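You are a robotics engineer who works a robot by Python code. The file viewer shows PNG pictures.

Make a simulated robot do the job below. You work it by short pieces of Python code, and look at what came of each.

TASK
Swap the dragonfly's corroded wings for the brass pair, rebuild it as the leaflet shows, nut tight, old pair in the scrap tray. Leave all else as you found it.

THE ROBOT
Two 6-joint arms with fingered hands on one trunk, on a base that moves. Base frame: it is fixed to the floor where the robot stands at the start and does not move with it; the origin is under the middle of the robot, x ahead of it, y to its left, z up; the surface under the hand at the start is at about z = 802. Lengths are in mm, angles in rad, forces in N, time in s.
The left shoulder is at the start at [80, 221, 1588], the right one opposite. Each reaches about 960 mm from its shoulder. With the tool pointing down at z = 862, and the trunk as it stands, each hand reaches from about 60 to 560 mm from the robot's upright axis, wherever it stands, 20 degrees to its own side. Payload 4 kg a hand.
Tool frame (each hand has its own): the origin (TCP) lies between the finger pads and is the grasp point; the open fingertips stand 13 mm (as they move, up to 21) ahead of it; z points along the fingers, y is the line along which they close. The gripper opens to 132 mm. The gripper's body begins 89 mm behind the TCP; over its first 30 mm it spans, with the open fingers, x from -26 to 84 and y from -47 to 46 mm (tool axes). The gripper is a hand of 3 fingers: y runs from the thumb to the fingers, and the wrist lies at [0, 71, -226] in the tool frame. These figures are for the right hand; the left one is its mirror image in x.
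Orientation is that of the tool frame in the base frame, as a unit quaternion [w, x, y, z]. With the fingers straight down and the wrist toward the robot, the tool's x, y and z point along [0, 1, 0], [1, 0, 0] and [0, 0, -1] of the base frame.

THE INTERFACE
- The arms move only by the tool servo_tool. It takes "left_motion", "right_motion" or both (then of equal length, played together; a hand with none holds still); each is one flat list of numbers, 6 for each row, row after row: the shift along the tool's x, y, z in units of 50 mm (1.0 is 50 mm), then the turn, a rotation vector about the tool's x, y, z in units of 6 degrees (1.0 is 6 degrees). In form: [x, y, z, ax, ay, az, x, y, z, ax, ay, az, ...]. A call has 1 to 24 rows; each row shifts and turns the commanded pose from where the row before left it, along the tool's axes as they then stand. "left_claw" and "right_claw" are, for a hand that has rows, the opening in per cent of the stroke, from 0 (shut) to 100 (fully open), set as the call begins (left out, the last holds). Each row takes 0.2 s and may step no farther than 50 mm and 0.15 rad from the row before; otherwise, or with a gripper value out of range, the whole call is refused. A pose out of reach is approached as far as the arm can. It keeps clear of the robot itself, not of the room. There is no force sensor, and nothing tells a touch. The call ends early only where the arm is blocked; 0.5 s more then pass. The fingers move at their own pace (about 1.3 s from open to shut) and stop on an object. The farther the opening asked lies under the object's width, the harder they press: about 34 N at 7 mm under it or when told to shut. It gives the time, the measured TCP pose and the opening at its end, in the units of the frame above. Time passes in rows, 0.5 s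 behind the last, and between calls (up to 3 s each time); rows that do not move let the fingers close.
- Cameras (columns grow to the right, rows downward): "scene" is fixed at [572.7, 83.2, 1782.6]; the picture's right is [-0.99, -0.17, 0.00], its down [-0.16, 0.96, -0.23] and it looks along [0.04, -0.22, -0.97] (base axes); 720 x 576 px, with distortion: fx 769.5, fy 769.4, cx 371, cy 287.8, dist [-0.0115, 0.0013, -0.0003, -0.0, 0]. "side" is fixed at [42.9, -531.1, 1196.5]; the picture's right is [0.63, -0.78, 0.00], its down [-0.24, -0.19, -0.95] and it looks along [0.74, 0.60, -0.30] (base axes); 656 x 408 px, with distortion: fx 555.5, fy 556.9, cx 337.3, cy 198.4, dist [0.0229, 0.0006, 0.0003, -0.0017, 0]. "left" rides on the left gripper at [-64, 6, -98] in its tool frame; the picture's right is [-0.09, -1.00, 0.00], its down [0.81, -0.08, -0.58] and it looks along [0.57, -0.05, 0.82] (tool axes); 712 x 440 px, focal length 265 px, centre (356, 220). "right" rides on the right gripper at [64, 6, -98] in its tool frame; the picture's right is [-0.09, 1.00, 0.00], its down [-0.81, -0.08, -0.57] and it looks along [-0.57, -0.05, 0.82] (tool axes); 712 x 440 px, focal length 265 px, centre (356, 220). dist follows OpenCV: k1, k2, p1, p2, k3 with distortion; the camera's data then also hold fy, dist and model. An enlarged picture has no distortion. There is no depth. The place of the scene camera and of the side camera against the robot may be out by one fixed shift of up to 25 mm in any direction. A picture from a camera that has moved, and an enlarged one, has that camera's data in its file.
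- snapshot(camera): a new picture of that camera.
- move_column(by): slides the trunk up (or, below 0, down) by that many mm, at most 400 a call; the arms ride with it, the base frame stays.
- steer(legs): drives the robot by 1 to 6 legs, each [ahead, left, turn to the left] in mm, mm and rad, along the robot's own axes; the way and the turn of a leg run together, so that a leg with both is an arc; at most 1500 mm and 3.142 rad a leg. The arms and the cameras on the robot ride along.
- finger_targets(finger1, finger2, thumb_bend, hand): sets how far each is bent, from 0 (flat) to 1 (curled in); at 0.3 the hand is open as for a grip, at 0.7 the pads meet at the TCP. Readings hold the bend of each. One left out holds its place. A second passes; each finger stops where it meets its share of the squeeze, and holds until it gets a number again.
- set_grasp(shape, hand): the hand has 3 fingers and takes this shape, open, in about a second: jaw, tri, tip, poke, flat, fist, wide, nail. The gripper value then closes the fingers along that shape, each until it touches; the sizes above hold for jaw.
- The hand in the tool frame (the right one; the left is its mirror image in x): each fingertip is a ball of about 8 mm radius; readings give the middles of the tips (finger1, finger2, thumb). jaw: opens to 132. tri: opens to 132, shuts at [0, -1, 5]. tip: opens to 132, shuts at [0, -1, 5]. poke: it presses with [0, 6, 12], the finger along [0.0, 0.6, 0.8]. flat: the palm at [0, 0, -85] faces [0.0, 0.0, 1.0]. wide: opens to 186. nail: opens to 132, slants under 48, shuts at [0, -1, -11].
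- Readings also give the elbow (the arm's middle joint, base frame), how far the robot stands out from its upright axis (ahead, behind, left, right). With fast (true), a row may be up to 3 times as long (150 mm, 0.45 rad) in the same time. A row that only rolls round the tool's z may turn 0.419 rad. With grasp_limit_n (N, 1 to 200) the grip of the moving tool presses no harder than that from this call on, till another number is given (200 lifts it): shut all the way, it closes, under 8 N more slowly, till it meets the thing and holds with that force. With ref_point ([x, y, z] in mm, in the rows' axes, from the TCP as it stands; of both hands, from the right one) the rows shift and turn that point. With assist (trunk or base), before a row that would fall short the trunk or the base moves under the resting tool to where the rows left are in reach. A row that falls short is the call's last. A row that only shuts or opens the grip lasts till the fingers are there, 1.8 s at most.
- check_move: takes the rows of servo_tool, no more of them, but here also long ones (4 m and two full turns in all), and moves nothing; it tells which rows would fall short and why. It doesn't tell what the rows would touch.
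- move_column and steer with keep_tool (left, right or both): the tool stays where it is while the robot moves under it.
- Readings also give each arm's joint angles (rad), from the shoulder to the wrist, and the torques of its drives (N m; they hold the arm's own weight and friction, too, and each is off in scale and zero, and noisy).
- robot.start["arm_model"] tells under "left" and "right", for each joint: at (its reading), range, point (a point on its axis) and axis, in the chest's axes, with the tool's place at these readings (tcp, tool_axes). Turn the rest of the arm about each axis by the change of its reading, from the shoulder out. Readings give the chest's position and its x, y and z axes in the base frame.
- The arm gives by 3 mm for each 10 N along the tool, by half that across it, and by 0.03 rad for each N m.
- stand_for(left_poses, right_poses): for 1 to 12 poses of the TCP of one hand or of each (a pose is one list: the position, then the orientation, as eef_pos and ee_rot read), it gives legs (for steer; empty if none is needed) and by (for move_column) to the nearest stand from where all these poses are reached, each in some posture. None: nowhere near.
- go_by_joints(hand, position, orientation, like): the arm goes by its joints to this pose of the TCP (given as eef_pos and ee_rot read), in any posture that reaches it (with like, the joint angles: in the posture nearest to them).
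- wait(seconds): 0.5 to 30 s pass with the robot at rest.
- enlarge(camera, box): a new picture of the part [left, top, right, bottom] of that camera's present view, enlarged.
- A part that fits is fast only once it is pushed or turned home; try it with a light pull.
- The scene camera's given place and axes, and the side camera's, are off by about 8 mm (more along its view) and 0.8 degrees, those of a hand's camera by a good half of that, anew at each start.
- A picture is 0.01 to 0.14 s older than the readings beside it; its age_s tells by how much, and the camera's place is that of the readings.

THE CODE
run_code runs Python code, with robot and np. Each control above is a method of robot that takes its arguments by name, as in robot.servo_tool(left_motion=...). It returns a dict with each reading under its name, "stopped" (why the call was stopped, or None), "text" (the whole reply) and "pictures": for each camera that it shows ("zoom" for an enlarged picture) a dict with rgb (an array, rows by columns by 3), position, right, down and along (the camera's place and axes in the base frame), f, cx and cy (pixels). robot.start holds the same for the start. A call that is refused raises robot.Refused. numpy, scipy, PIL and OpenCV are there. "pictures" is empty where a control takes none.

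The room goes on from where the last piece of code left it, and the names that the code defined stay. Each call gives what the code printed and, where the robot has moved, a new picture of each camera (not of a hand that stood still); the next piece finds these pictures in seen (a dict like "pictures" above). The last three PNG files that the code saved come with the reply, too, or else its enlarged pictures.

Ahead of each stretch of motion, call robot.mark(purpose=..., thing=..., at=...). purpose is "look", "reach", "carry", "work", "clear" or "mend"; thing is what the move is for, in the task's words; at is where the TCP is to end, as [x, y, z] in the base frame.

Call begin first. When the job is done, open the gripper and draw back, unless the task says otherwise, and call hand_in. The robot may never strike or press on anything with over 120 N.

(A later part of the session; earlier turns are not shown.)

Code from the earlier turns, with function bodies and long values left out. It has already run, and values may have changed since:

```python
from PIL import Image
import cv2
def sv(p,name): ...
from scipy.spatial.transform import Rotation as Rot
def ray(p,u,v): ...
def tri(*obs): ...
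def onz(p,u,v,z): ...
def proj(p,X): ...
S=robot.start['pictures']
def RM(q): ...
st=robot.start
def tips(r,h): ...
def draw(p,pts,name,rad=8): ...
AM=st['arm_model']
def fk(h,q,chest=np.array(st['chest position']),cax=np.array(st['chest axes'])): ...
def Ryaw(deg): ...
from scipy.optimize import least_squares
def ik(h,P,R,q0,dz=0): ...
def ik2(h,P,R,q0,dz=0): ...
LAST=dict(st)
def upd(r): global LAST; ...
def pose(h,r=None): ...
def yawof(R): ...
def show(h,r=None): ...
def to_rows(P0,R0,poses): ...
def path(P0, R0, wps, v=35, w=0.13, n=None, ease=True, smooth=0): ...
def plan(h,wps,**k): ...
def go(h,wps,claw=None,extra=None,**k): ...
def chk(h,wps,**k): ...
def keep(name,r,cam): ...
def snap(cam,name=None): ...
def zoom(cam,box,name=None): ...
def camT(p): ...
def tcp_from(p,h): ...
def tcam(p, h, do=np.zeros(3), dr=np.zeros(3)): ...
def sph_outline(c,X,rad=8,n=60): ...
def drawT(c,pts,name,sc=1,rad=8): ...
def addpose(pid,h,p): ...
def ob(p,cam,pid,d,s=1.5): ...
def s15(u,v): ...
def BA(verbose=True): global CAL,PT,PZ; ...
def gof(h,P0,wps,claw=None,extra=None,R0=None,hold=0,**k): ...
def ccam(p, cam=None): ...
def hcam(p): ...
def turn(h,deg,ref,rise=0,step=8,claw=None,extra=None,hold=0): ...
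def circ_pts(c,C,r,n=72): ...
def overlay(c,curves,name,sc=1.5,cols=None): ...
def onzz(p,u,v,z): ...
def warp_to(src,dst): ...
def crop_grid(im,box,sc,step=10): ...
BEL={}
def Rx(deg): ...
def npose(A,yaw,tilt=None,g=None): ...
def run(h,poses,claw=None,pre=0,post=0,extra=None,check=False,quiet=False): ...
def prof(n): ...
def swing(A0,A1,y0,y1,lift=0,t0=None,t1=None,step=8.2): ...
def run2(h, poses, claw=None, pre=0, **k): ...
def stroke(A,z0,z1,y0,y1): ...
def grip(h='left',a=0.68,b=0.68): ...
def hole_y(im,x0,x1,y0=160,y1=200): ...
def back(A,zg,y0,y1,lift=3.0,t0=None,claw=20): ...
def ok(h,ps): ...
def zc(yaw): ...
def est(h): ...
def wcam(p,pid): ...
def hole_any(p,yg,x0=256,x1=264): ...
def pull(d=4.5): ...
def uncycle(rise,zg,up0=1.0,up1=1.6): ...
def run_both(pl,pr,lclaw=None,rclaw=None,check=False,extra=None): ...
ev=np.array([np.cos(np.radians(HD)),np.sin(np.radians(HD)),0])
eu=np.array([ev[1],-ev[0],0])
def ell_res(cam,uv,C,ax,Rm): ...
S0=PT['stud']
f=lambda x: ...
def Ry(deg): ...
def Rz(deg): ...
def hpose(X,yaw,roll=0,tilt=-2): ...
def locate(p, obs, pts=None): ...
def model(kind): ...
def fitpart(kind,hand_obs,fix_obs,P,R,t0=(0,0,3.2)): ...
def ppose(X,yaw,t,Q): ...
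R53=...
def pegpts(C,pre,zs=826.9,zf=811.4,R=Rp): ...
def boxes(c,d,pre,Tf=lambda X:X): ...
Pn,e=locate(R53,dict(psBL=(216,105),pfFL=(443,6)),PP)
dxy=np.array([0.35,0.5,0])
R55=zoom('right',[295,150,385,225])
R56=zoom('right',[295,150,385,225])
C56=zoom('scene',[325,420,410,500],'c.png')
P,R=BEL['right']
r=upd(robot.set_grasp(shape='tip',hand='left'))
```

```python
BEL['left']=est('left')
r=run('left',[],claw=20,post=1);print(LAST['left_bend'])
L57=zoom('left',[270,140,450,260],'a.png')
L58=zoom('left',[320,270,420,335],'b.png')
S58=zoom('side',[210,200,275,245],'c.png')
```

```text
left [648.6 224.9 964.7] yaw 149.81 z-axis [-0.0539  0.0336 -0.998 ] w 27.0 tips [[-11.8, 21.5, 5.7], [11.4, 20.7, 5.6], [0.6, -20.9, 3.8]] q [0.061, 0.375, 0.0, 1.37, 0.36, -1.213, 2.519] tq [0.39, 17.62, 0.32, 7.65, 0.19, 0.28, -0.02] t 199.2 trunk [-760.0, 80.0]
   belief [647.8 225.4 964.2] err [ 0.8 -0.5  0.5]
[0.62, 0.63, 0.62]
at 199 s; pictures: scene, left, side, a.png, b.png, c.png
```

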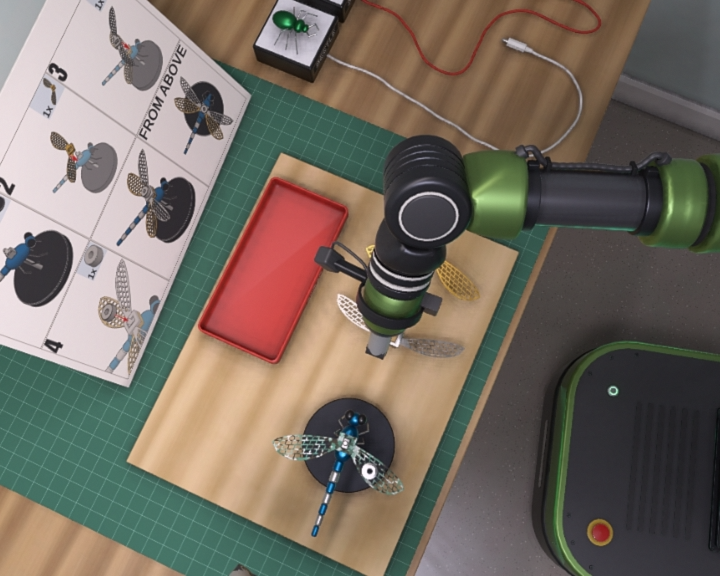

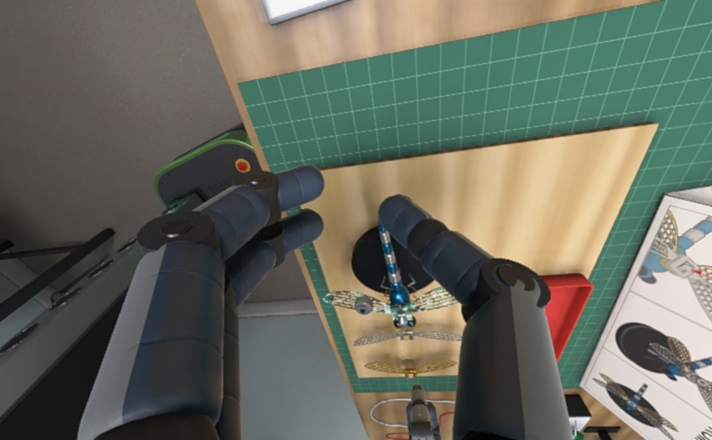

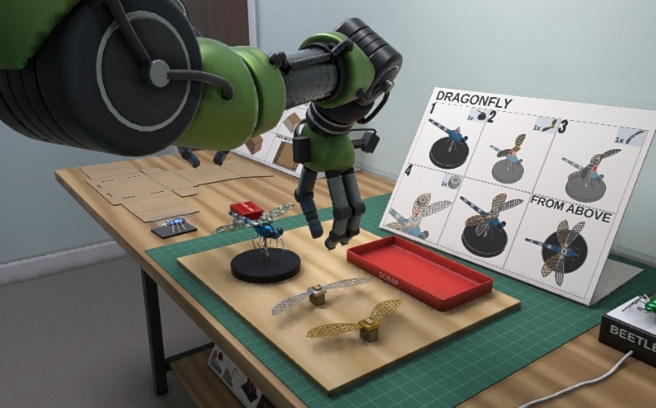

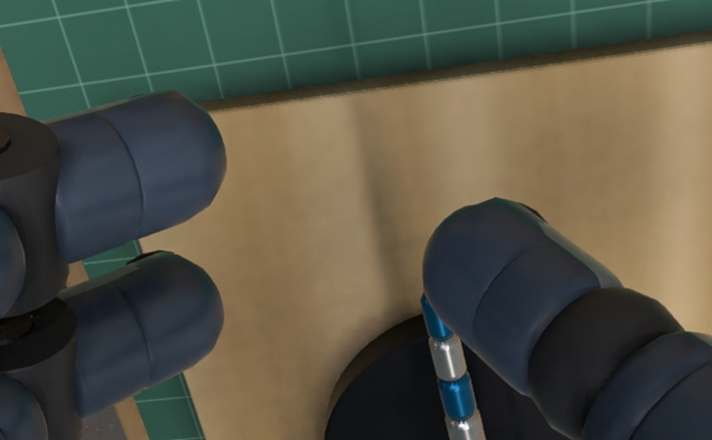

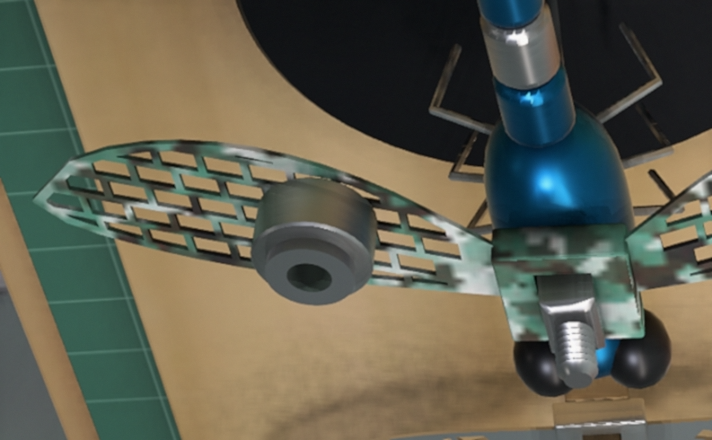

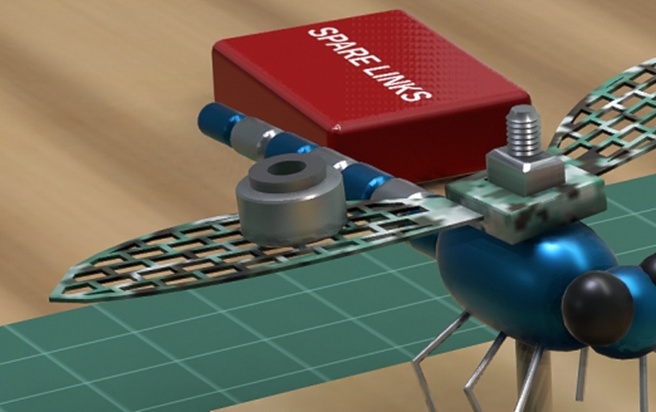

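```python
addpose('L5','left',L58)
ob(L58,'left','L5',dict(stud=(577,375),col3=(309,277),oR3=(33,201)),2.5)
ob(S58,'side',None,dict(stud=(524,108),col3=(286,167),oR3=(50,298)),2)
ob(C56,'scene',None,dict(stud=(200,165),col3=(375,369),oR3=(623,504)),2)
BA(False);print(PT['col3'],PT['oR3'],PT['stud'])
# nut axis: fit tilt from the wing
nR=PT['oR3'];print('wing tip drop',892.9-nR[2])
c=ccam(S58,'side')
def nutcurves(c,C,n,Tf=lambda X:X):
    # C centre of collar face, n pointing from plain face to collar
    n=n/np.linalg.norm(n);a=np.cross(n,[0,1,0.1]);a/=np.linalg.norm(a);b=np.cross(n,a);t=np.linspace(0,2*np.pi,60)
    return [[proj(c,Tf(C-n*h+r*(np.cos(x)*a+np.sin(x)*b))) for x in t] for h,r in((0,3.25),(0,6.7),(2.7,9),(10.3,9))]
NAX=np.array([0,0,1.])+0.065*eu-0.012*ev;NAX/=np.linalg.norm(NAX)
def sub(c,box):
    d=dict(c);x0,y0,x1,y1=box;d['rgb']=c['rgb'][y0:y1,x0:x1];d['cx']=c['cx']-x0;d['cy']=c['cy']-y0;return d
cc=sub(c,(200,120,380,280));overlay(cc,nutcurves(cc,PT['col3'],NAX),'a.png',4)
cc=sub(wcam(L58,'L5'),(220,160,400,320));overlay(cc,nutcurves(cc,PT['col3'],NAX),'b.png',4)
```

```text
[588.71964352  82.81420875 901.92662348] [547.9441148   96.66078207 887.14325186] [619.99257627  57.36749458 909.3458682 ]
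wing tip drop 5.756748136697524
at 199 s; pictures: a.png, b.png
```

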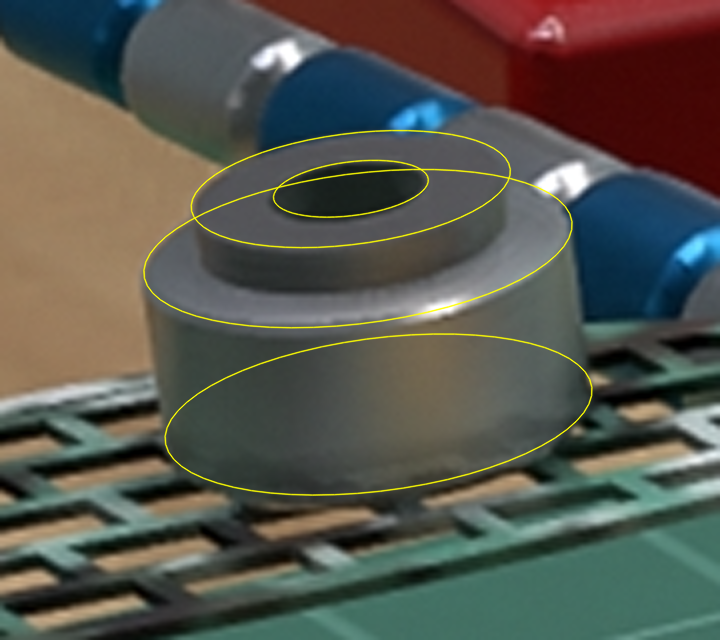

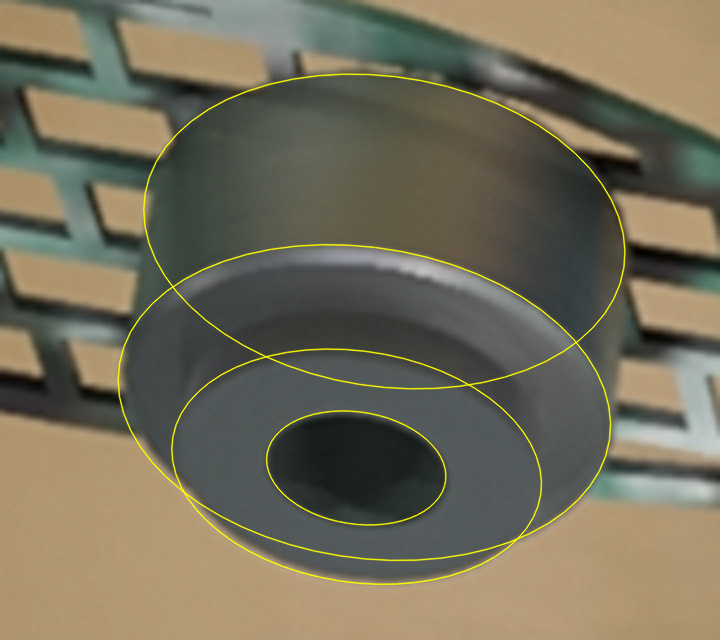

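```python
def pinch_frame(s):
    th=np.array([0,-14.45,4.0]);fi=np.array([12*s,13.45,5.1]);a=fi-th;a/=np.linalg.norm(a)
    b=np.cross(a,[0,0,1.]);b/=np.linalg.norm(b);z=np.cross(b,a)
    return (th+fi)/2,np.c_[b,a,z]
NP,MP=pinch_frame(1);print(NP,MP.round(3))
def pin(X,head,theta,pitch=0,NPMP=None):
    N,M=NPMP or (NP,MP)
    R=Ryaw(head)@Rx(pitch)@Ry(-theta)@M.T;return np.array(X,float)-R@N,R
LIM={h:np.array(AM[h]['range']) for h in AM}
def ik3(h,P,R,q0,dz,bounded=False):
    idx=[0,1,3,4,5,6]
    def f(x):
        q=np.zeros(7);q[idx]=x;p,r,_=fk(h,q)
        return np.r_[(p+[0,0,dz]-P)/200,Rot.from_matrix(r.T@R).as_rotvec()]
    lo=LIM[h][idx,0].copy() if bounded else np.full(6,-9.);hi=LIM[h][idx,1] if bounded else np.full(6,9.);lo[2]=0.215
    x0=np.clip(np.array(q0,float)[idx],lo+1e-3,hi-1e-3);s=least_squares(f,x0,bounds=(lo,hi),max_nfev=60);q=np.zeros(7);q[idx]=s.x;return q,s.cost
def allik(h,P,R,dz):
    out=[]
    for q4 in (-2,-.7,.7,2):
        for q5 in (-1.2,1.2):
            for q6 in (-2,0,2):
                q,c=ik3(h,P,R,[0,.4,0,1.2,q4,q5,q6],dz,True)
                if c<1e-6 and not any(np.abs(q-o).max()<.05 for o in out): out.append(q)
    return out
NC=PT['col3']-NAX*5.0
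for hd in (-150,-130,-110):
    for th in (-85,-65):
        P,R=pin(NC,hd,th);print(hd,th,[q.round(2).tolist() for q in allik('left',P,R,-80)])
```

```text
[ 6.   -0.5   4.55] [[ 0.919  0.395 -0.014]
 [-0.395  0.918 -0.033]
 [ 0.     0.036  0.999]]
-150 -85 [[0.11, 0.27, 0.0, 0.5, -0.61, 1.1, -1.52], [0.11, 0.27, 0.0, 0.5, 2.53, -1.1, 1.62]]
-150 -65 [[0.08, 0.04, 0.0, 1.13, -1.12, 0.59, -1.16], [0.08, 0.04, 0.0, 1.13, 2.02, -0.59, 1.99]]
-130 -85 [[-0.1, 0.06, 0.0, 0.8, 0.01, 0.9, -1.95]]
-130 -65 [[-0.12, -0.09, 0.0, 1.27, 0.07, 0.29, -2.21]]
-110 -85 [[-0.38, 0.05, 0.0, 0.81, -2.4, -1.07, 0.65], [-0.39, 0.05, 0.0, 0.82, 0.74, 1.07, -2.49]]
-110 -65 [[-0.38, -0.1, 0.0, 1.28, -1.91, -0.68, -0.06]]
at 199 s; pictures: none, as the robot has not moved
```

```python
def track(h,poses,q0,dz):
    q=np.array(q0,float);Q=[];C=0
    for P,R in poses:
        q,c=ik3(h,P,R,q,dz);Q.append(q);C=max(C,c)
    Q=np.array(Q);idx=[0,1,4,5,6]
    mar=np.minimum(Q[:,idx]-LIM[h][idx,0],LIM[h][idx,1]-Q[:,idx]).min()
    return Q,dict(cost=round(C,6),margin=round(mar,2),sing=round(np.abs(Q[:,5]).min(),2),elb=round(Q[:,3].min(),2),step=round(np.abs(np.diff(Q,axis=0)).max(),2))
def pinpath(X0,X1,h0,h1,t0,t1,n,mode):
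    out=[]
    R0=pin(X0,h0,t0)[1];R1=pin(X1,h1,t1)[1]
    for s in np.linspace(0,1,n+1)[1:]:
        X=np.array(X0)+(np.array(X1)-X0)*s
        if mode=='lin': out.append(pin(X,h0+(h1-h0)*s,t0+(t1-t0)*s))
        else:
            rv=Rot.from_matrix(R0.T@R1).as_rotvec()
            if mode=='long': rv=rv*(1-2*np.pi/np.linalg.norm(rv))
            R=R0@Rot.from_rotvec(rv*s).as_matrix();out.append((X-R@NP,R))
    return out
res=[]
for hd in (-145,-125):
    P,R=pin(NC,hd,-82)
    for q0 in allik('left',P,R,-80):
        for X1 in ([590,150,822],[700,135,822]):
            for lean_head in (90,130,170,210):
                h1=lean_head-90   # b points at head+90
                for mode in ('short','long'):
                    ps=pinpath(NC+[0,0,10],X1,hd,h1,-82,63,14,mode)
                    Q,m=track('left',ps,q0,-80)
                    ang=np.degrees(Rot.from_matrix(ps[0][1].T@ps[1][1]).magnitude())*14
                    if m['cost']<1e-5 and m['margin']>0: print(hd,q0[4:].round(2),X1,lean_head,mode,round(ang),m,Q[-1].round(2))
```

```text
-145 [-0.54  0.91 -1.56] [590, 150, 822] 130 long 182 {'cost': np.float64(0.0), 'margin': np.float64(0.19), 'sing': np.float64(0.17), 'elb': np.float64(0.62), 'step': np.float64(1.23)} [ 0.25  0.38  0.    0.62 -2.26  1.47  2.52]
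-145 [-0.54  0.91 -1.56] [590, 150, 822] 170 long 193 {'cost': np.float64(0.0), 'margin': np.float64(1.08), 'sing': np.float64(0.03), 'elb': np.float64(0.74), 'step': np.float64(0.45)} [ 0.05 -0.01  0.    1.16  1.09 -0.87 -0.04]
-145 [-0.54  0.91 -1.56] [700, 135, 822] 170 long 193 {'cost': np.float64(0.0), 'margin': np.float64(0.05), 'sing': np.float64(0.03), 'elb': np.float64(0.61), 'step': np.float64(1.84)} [ 0.    0.37  0.    0.63 -1.92  0.77  2.95]
-145 [ 2.6  -0.91  1.59] [590, 150, 822] 170 short 167 {'cost': np.float64(0.0), 'margin': np.float64(0.41), 'sing': np.float64(0.87), 'elb': np.float64(0.81), 'step': np.float64(0.15)} [ 0.05 -0.01  0.    1.16  1.09 -0.87 -0.04]
-145 [ 2.6  -0.91  1.59] [590, 150, 822] 210 short 157 {'cost': np.float64(0.0), 'margin': np.float64(0.45), 'sing': np.float64(0.22), 'elb': np.float64(0.93), 'step': np.float64(0.5)} [-0.36  0.01  0.    1.13 -0.45 -0.22  2.09]
-145 [ 2.6  -0.91  1.59] [700, 135, 822] 170 short 167 {'cost': np.float64(0.0), 'margin': np.float64(0.4), 'sing': np.float64(0.77), 'elb': np.float64(0.63), 'step': np.float64(0.18)} [ 0.    0.37  0.    0.63  1.22 -0.77 -0.19]
-145 [ 2.6  -0.91  1.59] [700, 135, 822] 210 short 157 {'cost': np.float64(0.0), 'margin': np.float64(0.44), 'sing': np.float64(0.06), 'elb': np.float64(0.58), 'step': np.float64(1.23)} [-0.31  0.41  0.    0.58 -0.94 -0.06  2.56]
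at 199 s; pictures: none, as the robot has not moved
```

```python
pl=snap('left');c=tcam(pl,'left',*CAL['left'])
def onx(c,u,v,x):
    o,d=ray(c,u,v);return (o+d*(x-o[0])/d[0]).round(1)
print('DIP',onx(c,257,181,-22),'PIP',onx(c,175,228,-24),'thumb IP',onx(c,428,237,0),'MCP',onx(c,521,277,-13))
c0=tcam(st['pictures']['left'],'left',*CAL['left']);print('open DIP',onx(c0,149,181,-22),'PIP',onx(c0,116,242,-24))
cs=ccam(C56,'scene')
wingR=[(272,181),(330,215),(400,262),(470,310),(530,360),(580,415),(610,465),(623,504),(590,523),(550,538),(490,530),(430,505),(380,465),(330,412),(290,345),(243,252)]
WP=[]
for uv in wingR:
    X=onzz(cs,*uv,892);uu=(X-S0)@eu;WP.append(onzz(cs,*uv,893.2-0.072*uu))
WP=np.array(WP);print(((WP-S0)@np.c_[eu,ev]).round(0).tolist())
print('board corners',[onzz(ccam({**S['scene']},'scene'),u,v,811.4).round() for u,v in((518,251),(281,153),(127,460))])
c=wcam({**pl,'cam':'left'},'L5');print(onzz(c,291,173,811.4).round(),onzz(c,657,124,811.4).round(), 'mat',onzz(c,238,83,803).round())
```

```text
DIP [-22.   34.6 -17.1] PIP [-24.   44.8 -48.2] thumb IP [  0.  -32.4 -12.9] MCP [-13.  -49.3 -46. ]
open DIP [-22.   66.7 -23.1] PIP [-24.   54.  -54.5]
[[11.0, 2.0], [21.0, 0.0], [34.0, -3.0], [46.0, -6.0], [58.0, -10.0], [68.0, -16.0], [74.0, -21.0], [78.0, -26.0], [74.0, -30.0], [69.0, -35.0], [60.0, -36.0], [50.0, -36.0], [41.0, -33.0], [31.0, -28.0], [22.0, -20.0], [10.0, -10.0]]
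board corners [array([ 445., -220.,  811.]), array([ 773., -304.,  811.]), array([884., 119., 811.])]
[558. 210. 811.] [884. 121. 811.] mat [558. 302. 803.]
at 199 s; pictures: none, as the robot has not moved
```

```python
def hand_spheres(y1,y2,yt,sx=1):
    S_=[]
    for x,y0 in ((-12*sx,y1),(12*sx,y2)):
        dip=np.interp(y0,[13,21,74],[27,34.6,66.7]);dz_=np.interp(y0,[13,21,74],[-16,-17,-23]);pip=np.interp(y0,[13,21,74],[43,44.8,54])
        S_+=[(x,y0,5,8),(x,(y0+dip)/2,(5+dz_)/2,8),(x,dip,dz_,12),(x,(dip+pip)/2,-33,10),(x,pip,-49,15),(x,(pip+28)/2,-70,12),(x,y0+2,12.5,3)]
    S_+=[(0,-yt,4,8.7),(0,-yt-11,-13,10),(0,-yt-19,-30,11),(0,-yt-27,-46,16),(0,-42,-70,13),(4,-yt-2,12,2.5),(-4,-yt-2,12,2.5)]
    S_+=[(0,0,-122,46),(0,22,-155,48),(0,45,-187,45),(0,71,-226,66),(-68*sx,6,-103,21),(-45*sx,6,-112,10),(45*sx,6,-140,16)]
    return np.array(S_,float)
from matplotlib.path import Path as MPath
```

```text
Traceback (most recent call last):
  File "code82", line 10, in <module>
    from matplotlib.path import Path as MPath
ModuleNotFoundError: No module named 'matplotlib'
at 199 s; pictures: none, as the robot has not moved
```

```python
def fill(poly,step=2.5):
    p2=poly[:,:2].astype(np.float32);lo=p2.min(0);hi=p2.max(0);A_=np.c_[poly[:,:2],np.ones(len(poly))];k=np.linalg.lstsq(A_,poly[:,2],rcond=None)[0]
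    pts=[(x,y,k@[x,y,1]) for x in np.arange(lo[0],hi[0],step) for y in np.arange(lo[1],hi[1],step) if cv2.pointPolygonTest(p2,(float(x),float(y)),False)>=0]
    ed=[a+(b-a)*s for a,b in zip(poly,np.roll(poly,-1,0)) for s in np.linspace(0,1,6)]
    return np.vstack([pts,ed])
S0=PT['stud'].copy()
wR=fill(WP);uu=(wR-S0)@eu;wL=wR-2*np.outer(uu,eu);wL[:,2]=893.2+0.072*uu
body=[np.r_[(S0+ev*v)[:2],z,r] for v,z,r in [(0,880,12),(12,880,10),(-12,880,10),(29,882,9)]+[(-v,880,5.5) for v in range(24,110,5)]]
body+=[np.r_[(S0+eu*a+ev*b)[:2],894,3] for a in(-7,0,7) for b in(-7,0,7)]+[np.r_[S0[:2],z,4] for z in range(825,908,5)]
disc=[np.r_[S0[0]+r*np.cos(t),S0[1]+r*np.sin(t),824,1.5] for r in(25,40,54) for t in np.linspace(0,6.28,50)]
OB={'wingR':np.c_[wR,np.zeros(len(wR))],'wingL':np.c_[wL,np.zeros(len(wL))],'body':np.array(body),'disc':np.array(disc)}
def clear(poses,HS,skip=()):
    out={}
    for i,(P,R) in enumerate(poses):
        C=P+HS[:,:3]@R.T
        for k,O in OB.items():
            if k in skip: continue
            D=np.linalg.norm(C[:,None]-O[None,:,:3],axis=2)-HS[:,3,None]-O[None,:,3];j=np.unravel_index(D.argmin(),D.shape)
            if k not in out or D[j]<out[k][0]: out[k]=(round(float(D[j]),1),i,int(j[0]))
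        d=C[:,2]-HS[:,3]-811.4
        if 'board' not in out or d.min()<out['board'][0]: out['board']=(round(float(d.min()),1),i,int(d.argmin()))
    return out
HSo=hand_spheres(44,21,22);HSc=hand_spheres(44,13.5,14.5)
NC=PT['col3']-NAX*4.9
for hd in (-150,-140,-130,-120):
  for th in (-78,-84,-90):
    ps=[pin(NC,hd,th,2.0)];D=clear(ps,HSc[[0,1,2,3,4,5,6,8,9,10,11,12,13]+list(range(15,len(HSc)))])
    P,R=ps[0];print(hd,th,D,'balls',[round(float((P+R@x-(PT['col3']-11*NAX))@NAX),1) for x in (HSc[7,:3],HSc[14,:3])])
```

```text
-150 -78 {'wingR': (-4.9, 0, 8), 'wingL': (28.0, 0, 18), 'body': (12.4, 0, 18), 'disc': (30.8, 0, 0), 'board': (18.8, 0, 23)} balls [6.2, 6.0]
-150 -84 {'wingR': (-7.2, 0, 8), 'wingL': (27.6, 0, 18), 'body': (12.5, 0, 18), 'disc': (29.5, 0, 0), 'board': (6.6, 0, 23)} balls [6.2, 6.0]
-150 -90 {'wingR': (-9.5, 0, 8), 'wingL': (27.3, 0, 18), 'body': (12.7, 0, 18), 'disc': (28.8, 0, 0), 'board': (-16.0, 0, 22)} balls [6.2, 6.0]
-140 -78 {'wingR': (-4.3, 0, 8), 'wingL': (30.6, 0, 17), 'body': (13.9, 0, 18), 'disc': (30.0, 0, 0), 'board': (18.8, 0, 23)} balls [6.1, 6.2]
-140 -84 {'wingR': (-6.3, 0, 8), 'wingL': (30.5, 0, 18), 'body': (14.1, 0, 18), 'disc': (29.0, 0, 0), 'board': (6.6, 0, 23)} balls [6.1, 6.2]
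-140 -90 {'wingR': (-7.8, 0, 8), 'wingL': (30.1, 0, 18), 'body': (14.5, 0, 18), 'disc': (28.4, 0, 0), 'board': (-16.0, 0, 22)} balls [6.0, 6.2]
-130 -78 {'wingR': (-1.6, 0, 8), 'wingL': (33.0, 0, 17), 'body': (15.5, 0, 18), 'disc': (29.4, 0, 0), 'board': (18.8, 0, 23)} balls [5.9, 6.3]
-130 -84 {'wingR': (-3.0, 0, 8), 'wingL': (33.5, 0, 17), 'body': (15.7, 0, 18), 'disc': (28.6, 0, 0), 'board': (6.6, 0, 23)} balls [5.9, 6.3]
-130 -90 {'wingR': (-3.9, 0, 8), 'wingL': (33.4, 0, 18), 'body': (16.0, 0, 18), 'disc': (28.0, 0, 2), 'board': (-16.0, 0, 22)} balls [5.9, 6.3]
-120 -78 {'wingR': (0.2, 0, 7), 'wingL': (35.8, 0, 17), 'body': (17.4, 0, 18), 'disc': (29.2, 0, 0), 'board': (18.8, 0, 23)} balls [5.7, 6.5]
-120 -84 {'wingR': (-0.7, 0, 7), 'wingL': (36.3, 0, 17), 'body': (17.5, 0, 18), 'disc': (28.7, 0, 0), 'board': (6.6, 0, 23)} balls [5.7, 6.5]
-120 -90 {'wingR': (-1.5, 0, 7), 'wingL': (36.8, 0, 18), 'body': (17.7, 0, 18), 'disc': (26.4, 0, 2), 'board': (-16.0, 0, 22)} balls [5.7, 6.5]
at 199 s; pictures: none, as the robot has not moved
```

```python
HSx=HSc[[0,1,2,3,4,5,6,8,9,10,11,12,13]+list(range(15,len(HSc)))]
NC=PT['col3']-NAX*5.6
for hd in (-128,-120,-112):
  for th in (-80,-85):
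   for pt in (-2,-5):
    ps=[pin(NC,hd,th,pt)];D=clear(ps,HSx);D2=clear(ps,HSo)
    P,R=ps[0];rel=np.degrees(np.arccos(-(R@MP[:,2])@NAX))
    print(hd,th,pt,D['wingR'],D2['wingR'],D['board'],'balls',[round(float((P+R@x-(PT['col3']-11*NAX))@NAX),1) for x in (HSc[7,:3],HSc[14,:3])],'rel',round(rel,1),[q.round(2).tolist()[3:] for q in allik('left',P,R,-80)])
EDGE=np.array([[445,-220],[558,210.]]);en=np.array([210+220,-(558-445.)]);en/=np.linalg.norm(en);print(en)
for th in (62,66,70,74):
  for pt in (0,3):
    P,R=pin([580,150,821],75,th,pt);C=P+HSc[:,:3]@R.T;dd=(C[:,:2]-EDGE[0])@en
    print(th,pt,[(i,round(C[i,2]-HSc[i,3]-811.4,1),round(dd[i])) for i in range(len(C)) if C[i,2]-HSc[i,3]<814])
```

```text
-128 -80 -2 (-0.7, 0, 8) (-0.6, 0, 7) (12.1, 0, 23) balls [6.2, 4.6] rel 76.4 [[0.97, 0.1, 0.7, -2.05]]
-128 -80 -5 (0.2, 0, 8) (0.2, 0, 7) (10.8, 0, 23) balls [7.0, 3.8] rel 76.5 [[0.99, 0.11, 0.66, -2.01]]
-128 -85 -2 (-1.7, 0, 8) (-0.6, 0, 7) (2.0, 0, 23) balls [6.2, 4.6] rel 81.4 [[0.82, 0.1, 0.87, -1.99]]
-128 -85 -5 (-0.8, 0, 8) (0.1, 0, 7) (0.8, 0, 23) balls [7.0, 3.8] rel 81.4 [[0.85, 0.12, 0.83, -1.96]]
-120 -80 -2 (0.5, 0, 7) (-0.2, 0, 7) (12.1, 0, 23) balls [6.1, 4.7] rel 76.3 [[0.99, -2.67, -0.76, 0.79], [0.99, 0.47, 0.76, -2.35]]
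-120 -80 -5 (1.4, 0, 7) (0.5, 0, 7) (10.8, 0, 23) balls [6.9, 3.9] rel 76.3 [[1.01, -2.64, -0.72, 0.82], [1.01, 0.5, 0.72, -2.33]]
-120 -85 -2 (-0.2, 0, 7) (-0.3, 0, 7) (2.0, 0, 23) balls [6.1, 4.7] rel 81.3 [[0.84, -2.72, -0.92, 0.91], [0.84, 0.42, 0.92, -2.23]]
-120 -85 -5 (0.6, 0, 7) (0.5, 0, 7) (0.8, 0, 23) balls [6.9, 3.9] rel 81.3 [[0.87, -2.7, -0.88, 0.93], [0.87, 0.45, 0.88, -2.21]]
-112 -80 -2 (1.3, 0, 7) (-0.2, 0, 7) (12.1, 0, 23) balls [6.0, 4.9] rel 76.2 [[0.98, -2.37, -0.89, 0.56], [0.98, 0.78, 0.89, -2.58]]
-112 -80 -5 (2.1, 0, 7) (0.5, 0, 7) (10.8, 0, 23) balls [6.8, 4.1] rel 76.3 [[1.0, -2.33, -0.85, 0.58], [1.0, 0.81, 0.85, -2.56]]
-112 -85 -2 (0.6, 0, 7) (-0.2, 0, 7) (2.0, 0, 23) balls [6.0, 4.9] rel 81.2 [[0.83, -2.44, -1.02, 0.71], [0.83, 0.7, 1.02, -2.43]]
-112 -85 -5 (1.4, 0, 7) (0.5, 0, 7) (0.8, 0, 23) balls [6.7, 4.1] rel 81.2 [[0.86, -2.41, -0.99, 0.72], [0.86, 0.73, 0.99, -2.42]]
[ 0.96716188 -0.25416115]
62 0 [(7, np.float64(1.7), 37), (14, np.float64(0.9), 36), (19, np.float64(-0.6), 41)]
62 3 [(7, np.float64(0.9), 37), (14, np.float64(1.7), 36), (19, np.float64(0.2), 41)]
66 0 [(7, np.float64(1.7), 37), (14, np.float64(0.9), 36), (15, np.float64(2.4), 19), (19, np.float64(-0.3), 42)]
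66 3 [(7, np.float64(0.9), 37), (14, np.float64(1.7), 36), (19, np.float64(0.6), 42)]
70 0 [(7, np.float64(1.7), 37), (14, np.float64(0.9), 36), (15, np.float64(1.2), 19), (17, np.float64(0.3), -13), (19, np.float64(0.1), 42)]
70 3 [(7, np.float64(0.9), 37), (14, np.float64(1.7), 36), (15, np.float64(2.5), 19), (17, np.float64(2.5), -13), (19, np.float64(1.0), 42)]
74 0 [(7, np.float64(1.6), 37), (14, np.float64(0.9), 36), (15, np.float64(-0.0), 19), (16, np.float64(0.6), 2), (17, np.float64(-3.1), -14), (19, np.float64(0.6), 43), (27, np.float64(1.7), -112)]
74 3 [(7, np.float64(0.8), 37), (14, np.float64(1.7), 36), (15, np.float64(1.3), 19), (16, np.float64(2.3), 2), (17, np.float64(-1.0), -14), (19, np.float64(1.4), 43), (27, np.float64(0.8), -112)]
at 199 s; pictures: none, as the robot has not moved
```

```python
def rpath(X0,R0,X1,R1,n,mode):
    rv=Rot.from_matrix(R0.T@R1).as_rotvec()
    if mode=='long': rv=rv*(1-2*np.pi/np.linalg.norm(rv))
    out=[]
    for s in np.linspace(0,1,n+1)[1:]:
        R=R0@Rot.from_rotvec(rv*s).as_matrix();out.append((np.array(X0)+(np.array(X1)-X0)*s-R@NP,R))
    return out,np.degrees(np.linalg.norm(rv))
P0,R0=pin(NC,-120,-82,-4)
for q0 in allik('left',P0,R0,-80):
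    for X1 in ([580,150,821],):
        for lean_head in (90,110,130,150,170,190,210,230,250):
            for mode in ('short','long'):
                R1=pin(X1,lean_head-90,68,2)[1]
                ps,ang=rpath(NC+[0,0,10],R0,X1,R1,16,mode)
                Q,m=track('left',ps,q0,-80)
                if m['cost']<1e-5 and m['margin']>-.3: print(q0[4:].round(2),lean_head,mode,round(ang),{k:float(v) for k,v in m.items()},Q[-1].round(2))
```

```text
[-2.68 -0.8   0.86] 130 short 173 {'cost': 0.0, 'margin': 0.44, 'sing': 0.41, 'elb': 0.45, 'step': 0.45} [ 0.29  0.43  0.    0.45  0.96 -1.46 -0.77]
[-2.68 -0.8   0.86] 150 short 178 {'cost': 0.0, 'margin': 0.41, 'sing': 0.41, 'elb': 0.92, 'step': 0.4} [ 0.23  0.13  0.    0.92  1.13 -1.25 -0.45]
[-2.68 -0.8   0.86] 170 long 183 {'cost': 0.0, 'margin': 0.38, 'sing': 0.36, 'elb': 1.02, 'step': 0.38} [ 0.07 -0.03  0.    1.11  1.26 -0.85 -0.24]
[-2.68 -0.8   0.86] 190 long 188 {'cost': 0.0, 'margin': 0.34, 'sing': 0.19, 'elb': 0.87, 'step': 0.62} [-0.16 -0.07  0.    1.16  1.33 -0.35  0.01]
[-2.68 -0.8   0.86] 230 short 162 {'cost': 0.0, 'margin': -0.15, 'sing': 0.08, 'elb': 0.87, 'step': 0.92} [-0.53  0.17  0.    0.87 -1.4  -0.56 -3.  ]
[ 0.47  0.8  -2.29] 190 short 172 {'cost': 0.0, 'margin': -0.13, 'sing': 0.35, 'elb': 1.02, 'step': 0.18} [-0.16 -0.07  0.    1.16 -1.81  0.35 -3.13]
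at 199 s; pictures: none, as the robot has not moved
```

```python
HD_,TH_,PT_=-119,-82,-4
PICK=pin(NC,HD_,TH_,PT_)
zdir=PICK[1]@MP[:,2];zh=zdir*[1,1,0];zh/=np.linalg.norm(zh)
PRE=(PICK[0]+[0,0,26]-zh*18,PICK[1])
qn=np.array(LAST['left_joint angles']);qp=[q for q in allik('left',*PRE,-80) if q[5]<0][0];print(qp.round(2))
BEL['left']=est('left');P0,R0=BEL['left']
n=36;app=[]
for s in prof(n):
    R=fk('left',qn+(qp-qn)*s)[1]
    R=R@Rot.from_rotvec((1-s)*Rot.from_matrix(fk('left',qn)[1].T@R0).as_rotvec()).as_matrix()
    e=s**1.6
    app.append((P0+(PRE[0]-P0)*np.array([min(1,1.25*s)**1.0,e,s**2.5])+np.array([-25,0,0])*np.sin(np.pi*s),R))
app[-1]=PRE
Q,m=track('left',app,qn,-80);print(m,Q[-1].round(2),max(Rot.from_matrix(a[1].T@b[1]).magnitude() for a,b in zip(app,app[1:])),sum(Rot.from_matrix(a[1].T@b[1]).magnitude() for a,b in zip(app,app[1:])))
HSo=hand_spheres(44,21,22)
print('approach',clear(app,HSo))
fin=[(PRE[0]+(PICK[0]-PRE[0])*s,PICK[1]) for s in np.linspace(0,1,12)]
for i in (3,6,9,10,11): print(i,clear([fin[i]],HSo))
PLACE_X=np.array([583,148,821.3]);PLACE=pin(PLACE_X,70,68,2)
def exitpath(n=28,wp=None,s0=0.0):
    Ra,Rb=PICK[1],PLACE[1];rv=Rot.from_matrix(Ra.T@Rb).as_rotvec();out={}
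    for mode in('short','long'):
        r=rv if mode=='short' else rv*(1-2*np.pi/np.linalg.norm(rv));ps=[]
        for s in np.linspace(0,1,n+1)[1:]:
            X=np.array([np.interp(s,[w[0] for w in wp],[w[1][k] for w in wp]) for k in range(3)])
            R=Ra@Rot.from_rotvec(r*np.clip((s-s0)/(0.95-s0),0,1)).as_matrix();ps.append((X-R@NP,R))
        out[mode]=ps
    return out
wp=[(0,NC+[0,0,3]),(.12,NC+[-12,14,22]),(.35,[570,140,915]),(.6,[578,150,890]),(.82,[583,150,850]),(1,PLACE_X+[0,0,8])]
for k,ps in exitpath(wp=wp,s0=.06).items():
    Q,m=track('left',ps,qp,-80);print(k,{a:float(b) for a,b in m.items()},clear(ps,HSx),'finger side up?',(ps[10][1][:,1])[2].round(2))
```

```text
[-0.24 -0.12  0.    1.16 -2.6  -0.71  0.77]
{'cost': np.float64(0.0), 'margin': np.float64(0.26), 'sing': np.float64(0.71), 'elb': np.float64(0.72), 'step': np.float64(0.11)} [-0.24 -0.12  0.    1.16 -2.6  -0.71  0.77] 0.13658133620656918 4.452914791224522
approach {'wingR': (11.7, 17, 21), 'wingL': (57.1, 18, 25), 'body': (37.0, 13, 17), 'disc': (50.9, 23, 25), 'board': (7.1, 27, 24)}
3 {'wingR': (12.8, 0, 0), 'wingL': (54.7, 0, 20), 'body': (37.0, 0, 20), 'disc': (51.5, 0, 0), 'board': (26.1, 0, 25)}
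6 {'wingR': (10.2, 0, 7), 'wingL': (48.4, 0, 20), 'body': (28.7, 0, 20), 'disc': (43.9, 0, 0), 'board': (19.0, 0, 25)}
9 {'wingR': (3.6, 0, 7), 'wingL': (42.2, 0, 19), 'body': (20.7, 0, 20), 'disc': (36.4, 0, 0), 'board': (11.9, 0, 25)}
10 {'wingR': (1.9, 0, 7), 'wingL': (40.2, 0, 19), 'body': (18.0, 0, 20), 'disc': (34.0, 0, 0), 'board': (9.5, 0, 25)}
11 {'wingR': (0.2, 0, 7), 'wingL': (38.3, 0, 19), 'body': (15.3, 0, 20), 'disc': (31.6, 0, 0), 'board': (7.2, 0, 25)}
short {'cost': 0.0, 'margin': -2.24, 'sing': 0.76, 'elb': 0.99, 'step': 0.16} {'wingR': (2.3, 3, 0), 'wingL': (43.3, 0, 17), 'body': (24.7, 0, 18), 'disc': (21.4, 27, 18), 'board': (8.8, 27, 17)} finger side up? -0.95
long {'cost': 0.0, 'margin': 0.23, 'sing': 0.4, 'elb': 1.02, 'step': 0.26} {'wingR': (7.3, 0, 8), 'wingL': (43.3, 0, 17), 'body': (19.0, 24, 6), 'disc': (21.4, 27, 18), 'board': (8.8, 27, 17)} finger side up? 0.72
at 199 s; pictures: none, as the robot has not moved
```

```python
app=[]
for s in prof(36):
    R=fk('left',qn+(qp-qn)*s)[1]
    R=R@Rot.from_rotvec((1-s)*Rot.from_matrix(fk('left',qn)[1].T@R0).as_rotvec()).as_matrix()
    app.append((P0+(PRE[0]-P0)*np.array([min(1,1.15*s),s**2.8,s**3.5])+np.array([-15,0,0])*np.sin(np.pi*s),R))
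app[-1]=PRE
Q,m=track('left',app,qn,-80);print({a:float(b) for a,b in m.items()},Q[-1].round(2),clear(app,HSo))
print([(P+R@[0,71,-226]).round().astype(int).tolist() for P,R in app[::4]])
print([fk('left',q)[2][3].round().astype(int).tolist() for q in Q[::6]])
t=robot.check_move(left_motion=to_rows(*BEL['left'],app[1::2]))['text'];print(t)
```

```text
{'cost': 0.0, 'margin': 0.26, 'sing': 0.71, 'elb': 0.78, 'step': 0.11} [-0.24 -0.12  0.    1.16 -2.6  -0.71  0.77] {'wingR': (-7.7, 22, 25), 'wingL': (51.5, 18, 25), 'body': (33.4, 13, 17), 'disc': (50.2, 23, 25), 'board': (12.7, 27, 24)}
[[597, 242, 1195], [579, 150, 1183], [553, 74, 1137], [514, 25, 1069], [465, 12, 995], [413, 30, 935], [368, 71, 898], [338, 117, 891], [332, 150, 907]]
[[254, 228, 1253], [232, 186, 1244], [212, 162, 1239], [189, 159, 1232], [149, 185, 1219], [91, 217, 1211]]
every row is in reach
left fingertips at the last pose, as now bent (base frame): [[563.0, 79.0, 900.0], [562.0, 71.0, 922.0], [584.0, 109.0, 925.0]]
at 199 s; pictures: scene, side
```

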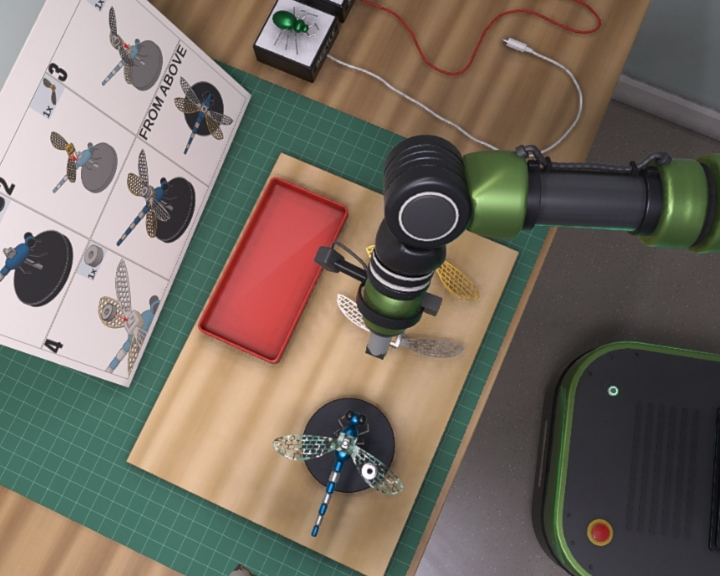

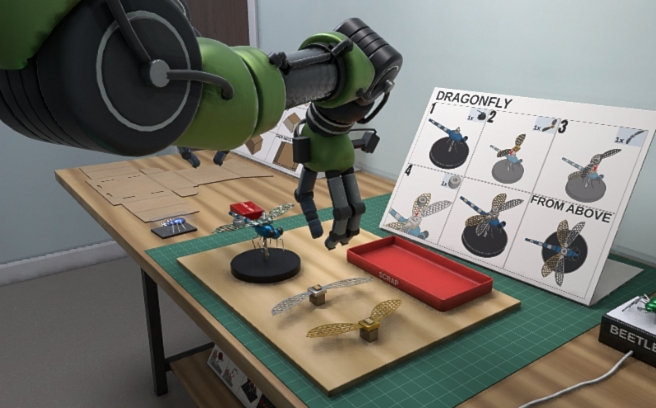

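```python
Rs=[]
ss=prof(36)
for s in ss:
    R=fk('left',qn+(qp-qn)*s)[1]
    Rs.append(R@Rot.from_rotvec((1-s)*Rot.from_matrix(fk('left',qn)[1].T@R0).as_rotvec()).as_matrix())
Rs[-1]=PRE[1]
best=[]
for ax in (0,-20,-40):
  for az in (0,15,30):
    for ey in (1.2,1.8,2.8):
      ps=[(P0+(PRE[0]-P0)*np.array([min(1,1.15*s),s**ey,s**3.5])+np.array([ax,0,az])*np.sin(np.pi*s**1.5),R) for s,R in zip(ss,Rs)]
      D=clear(ps[:33],HSo);best.append((min(v[0] for v in D.values()),ax,az,ey,D))
for b in sorted(best,key=lambda b:-b[0])[:8]: print(b)
```

```text
(30.5, -40, 30, 1.2, {'wingR': (32.8, 32, 0), 'wingL': (73.1, 12, 17), 'body': (54.6, 13, 17), 'disc': (84.2, 24, 25), 'board': (30.5, 32, 25)})
(30.5, -40, 30, 1.8, {'wingR': (30.8, 32, 0), 'wingL': (82.6, 32, 6), 'body': (56.0, 12, 17), 'disc': (85.7, 24, 25), 'board': (30.5, 32, 25)})
(28.7, -20, 30, 1.2, {'wingR': (28.7, 24, 25), 'wingL': (67.8, 12, 17), 'body': (48.1, 14, 17), 'disc': (71.5, 24, 25), 'board': (30.5, 32, 25)})
(28.6, -40, 30, 2.8, {'wingR': (28.6, 32, 0), 'wingL': (83.6, 32, 6), 'body': (57.0, 12, 17), 'disc': (88.8, 23, 25), 'board': (30.5, 32, 25)})
(24.3, -40, 15, 1.8, {'wingR': (26.7, 32, 0), 'wingL': (75.1, 18, 25), 'body': (47.7, 12, 17), 'disc': (74.7, 23, 25), 'board': (24.3, 30, 25)})
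(22.0, -40, 15, 1.2, {'wingR': (22.0, 17, 18), 'wingL': (67.6, 12, 17), 'body': (46.1, 13, 17), 'disc': (73.8, 23, 25), 'board': (24.3, 30, 25)})
(19.8, -20, 30, 1.8, {'wingR': (19.8, 23, 25), 'wingL': (70.0, 19, 25), 'body': (49.7, 14, 17), 'disc': (73.0, 24, 25), 'board': (30.5, 32, 25)})
(19.3, -40, 15, 2.8, {'wingR': (19.3, 21, 25), 'wingL': (77.2, 18, 25), 'body': (48.8, 12, 17), 'disc': (78.1, 23, 25), 'board': (24.3, 30, 25)})
at 199 s; pictures: none, as the robot has not moved
```

```python
app=[(P0+(PRE[0]-P0)*np.array([min(1,1.15*s),s**1.8,s**3.5])+np.array([-40,0,30])*np.sin(np.pi*s**1.5),R) for s,R in zip(ss,Rs)]
Q,m=track('left',app,qn,-80);print({a:float(b) for a,b in m.items()})
if ok('left',app):
    robot.mark(purpose='mend',thing='nut',at=PICK[0].round(1).tolist())
    r=upd(robot.finger_targets(finger1=0.48,hand='left'));show('left')
    run('left',app[:18],extra=dict(grasp_limit_n=14))
    e=est('left');print('mid err',(e[0]-BEL['left'][0]).round(1),Rot.from_matrix(BEL['left'][1].T@e[1]).as_rotvec(degrees=True).round(2))
    if np.linalg.norm(e[0]-BEL['left'][0])<8 and not LAST['stopped']:
        BEL['left']=e;run('left',app[18:],post=1)
        e=est('left');print('err',(e[0]-BEL['left'][0]).round(1),Rot.from_matrix(BEL['left'][1].T@e[1]).as_rotvec(degrees=True).round(2))
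        C60=zoom('scene',[325,420,445,530],'a.png');S60=zoom('side',[190,180,290,255],'b.png')
```

```text
{'cost': 0.0, 'margin': 0.26, 'sing': 0.71, 'elb': 1.04, 'step': 0.11}
every row is in reach
left [648.6 224.9 964.7] yaw 149.81 z-axis [-0.0539  0.0336 -0.998 ] w 52.1 tips [[-11.9, 44.2, 4.3], [11.4, 20.7, 5.6], [0.7, -21.8, 4.1]] q [0.061, 0.375, 0.0, 1.37, 0.36, -1.213, 2.519] tq [0.26, 17.41, -0.22, 7.99, 0.19, 0.4, -0.02] t 200.1 trunk [-760.0, 80.0]
left [567.5 187.7 988. ] yaw -161.15 z-axis [0.5198 0.8277 0.2114] w 52.6 tips [[-11.9, 44.2, 4.3], [11.4, 20.7, 5.6], [0.7, -21.8, 4.1]] q [-0.574, 0.169, 0.0, 1.107, -1.14, -1.344, 1.977] tq [0.07, 11.91, 0.4, 6.49, -1.02, -0.27, -0.04] t 204.3 trunk [-760.0, 80.0]
   belief [567.1 188.1 986.9] err [ 0.4 -0.4  1.1]
mid err [ 0.3 -0.5  1.3] [ 0.51  0.17 -0.06]
left [569.9  95.2 917.1] yaw -124.43 z-axis [ 0.8431 -0.52   -0.1368] w 52.6 tips [[-11.9, 44.2, 4.3], [11.4, 20.7, 5.6], [0.7, -21.8, 4.1]] q [-0.239, -0.12, 0.0, 1.157, -2.611, -0.723, 0.77] tq [0.73, 7.17, -0.02, 7.1, -0.31, -0.86, 0.1] t 208.4 trunk [-760.0, 80.0]
   belief [569.7  95.6 917.2] err [ 0.2 -0.4 -0.1]
err [ 0.1 -0.  -0.8] [-0.02 -0.03  0.48]
at 208 s; pictures: scene, left, side, a.png, b.png
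```

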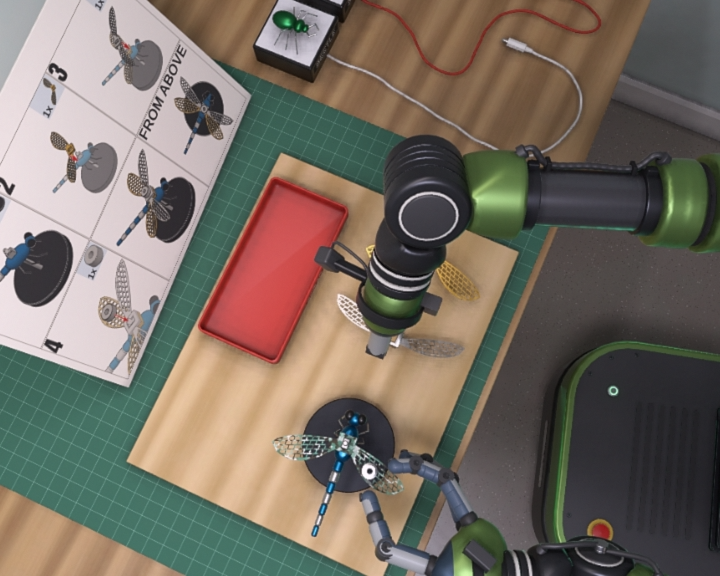

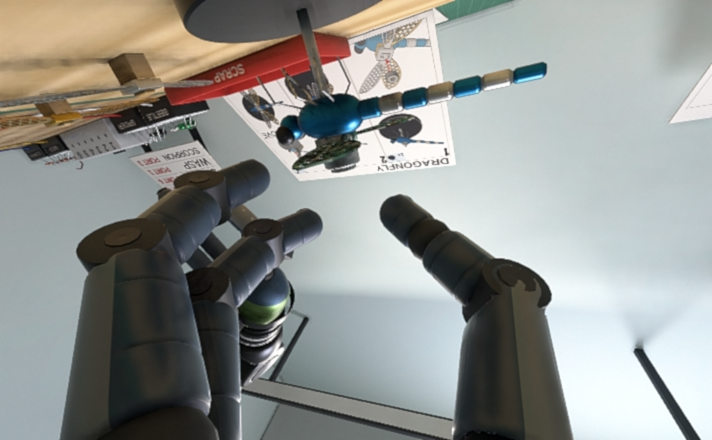

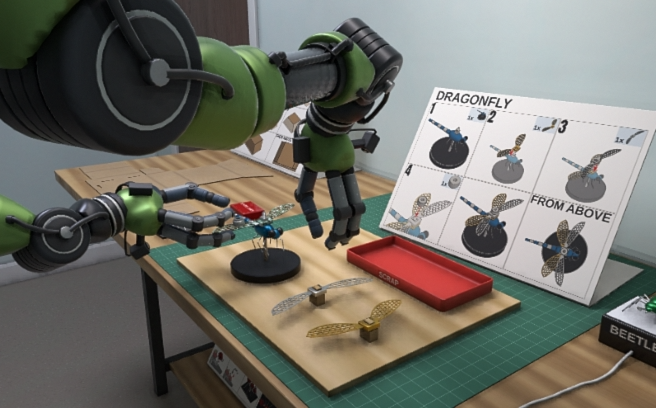

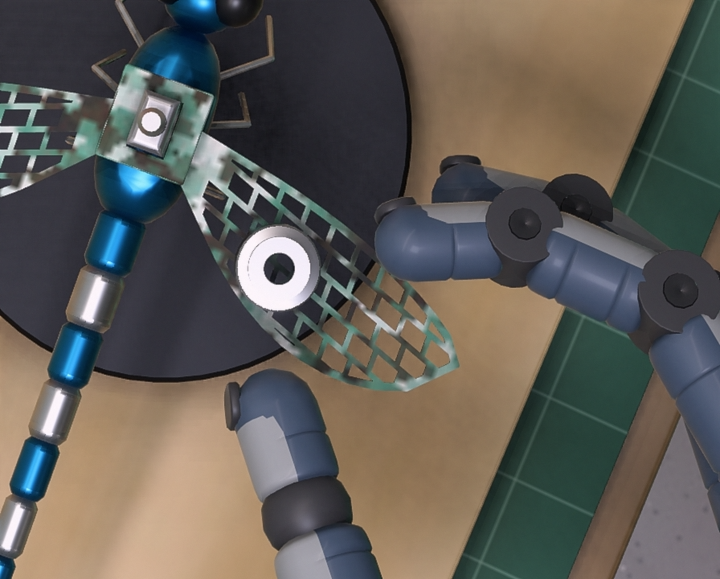

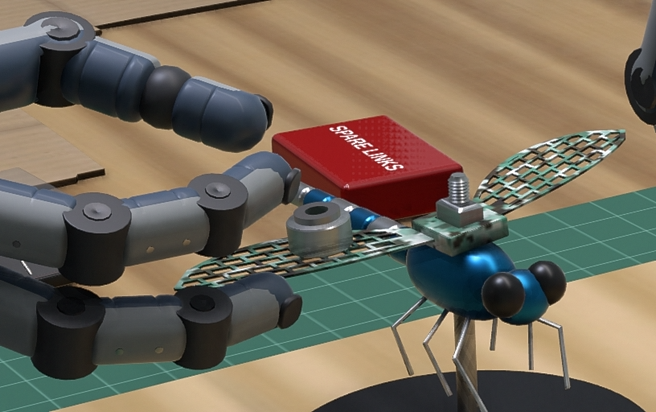

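```python
Pe,Re=est('left');T=Pe+np.array(LAST['left_fingertips'])@Re.T;print(T.round(1))
print(tri((ccam(C60,'scene'),413,243),(ccam(S60,'side'),266,184)),tri((ccam(C60,'scene'),278,409),(ccam(S60,'side'),235,119)))
drawT(ccam(C60,'scene'),T,'a.png',1.5);drawT(ccam(S60,'side'),T,'b.png',1.5)
# where the tips and joints will be at the pinch
im=cv2.resize(C60['rgb'],None,fx=1.5,fy=1.5);c=ccam(C60,'scene')
for s_ in HSo[7:12].tolist()+HSo[14:16].tolist()+HSo[:3].tolist():
    X=PICK[0]+PICK[1]@s_[:3];cv2.polylines(im,[((sph_outline(c,X,min(s_[3],9.5))+.5)*1.5).astype(np.int32)],True,(255,255,0),1)
Image.fromarray(im).save('c.png')
```

```text
[[550.6  63.1 890.1]
 [562.7  72.5 919.4]
 [584.8 110.2 923.6]]
(array([562.4,  72.9, 918.8]), [0.3, 0.3]) (array([584.2, 110. , 924.5]), [0.2, 0.2])
at 208 s; pictures: a.png, b.png, c.png
```

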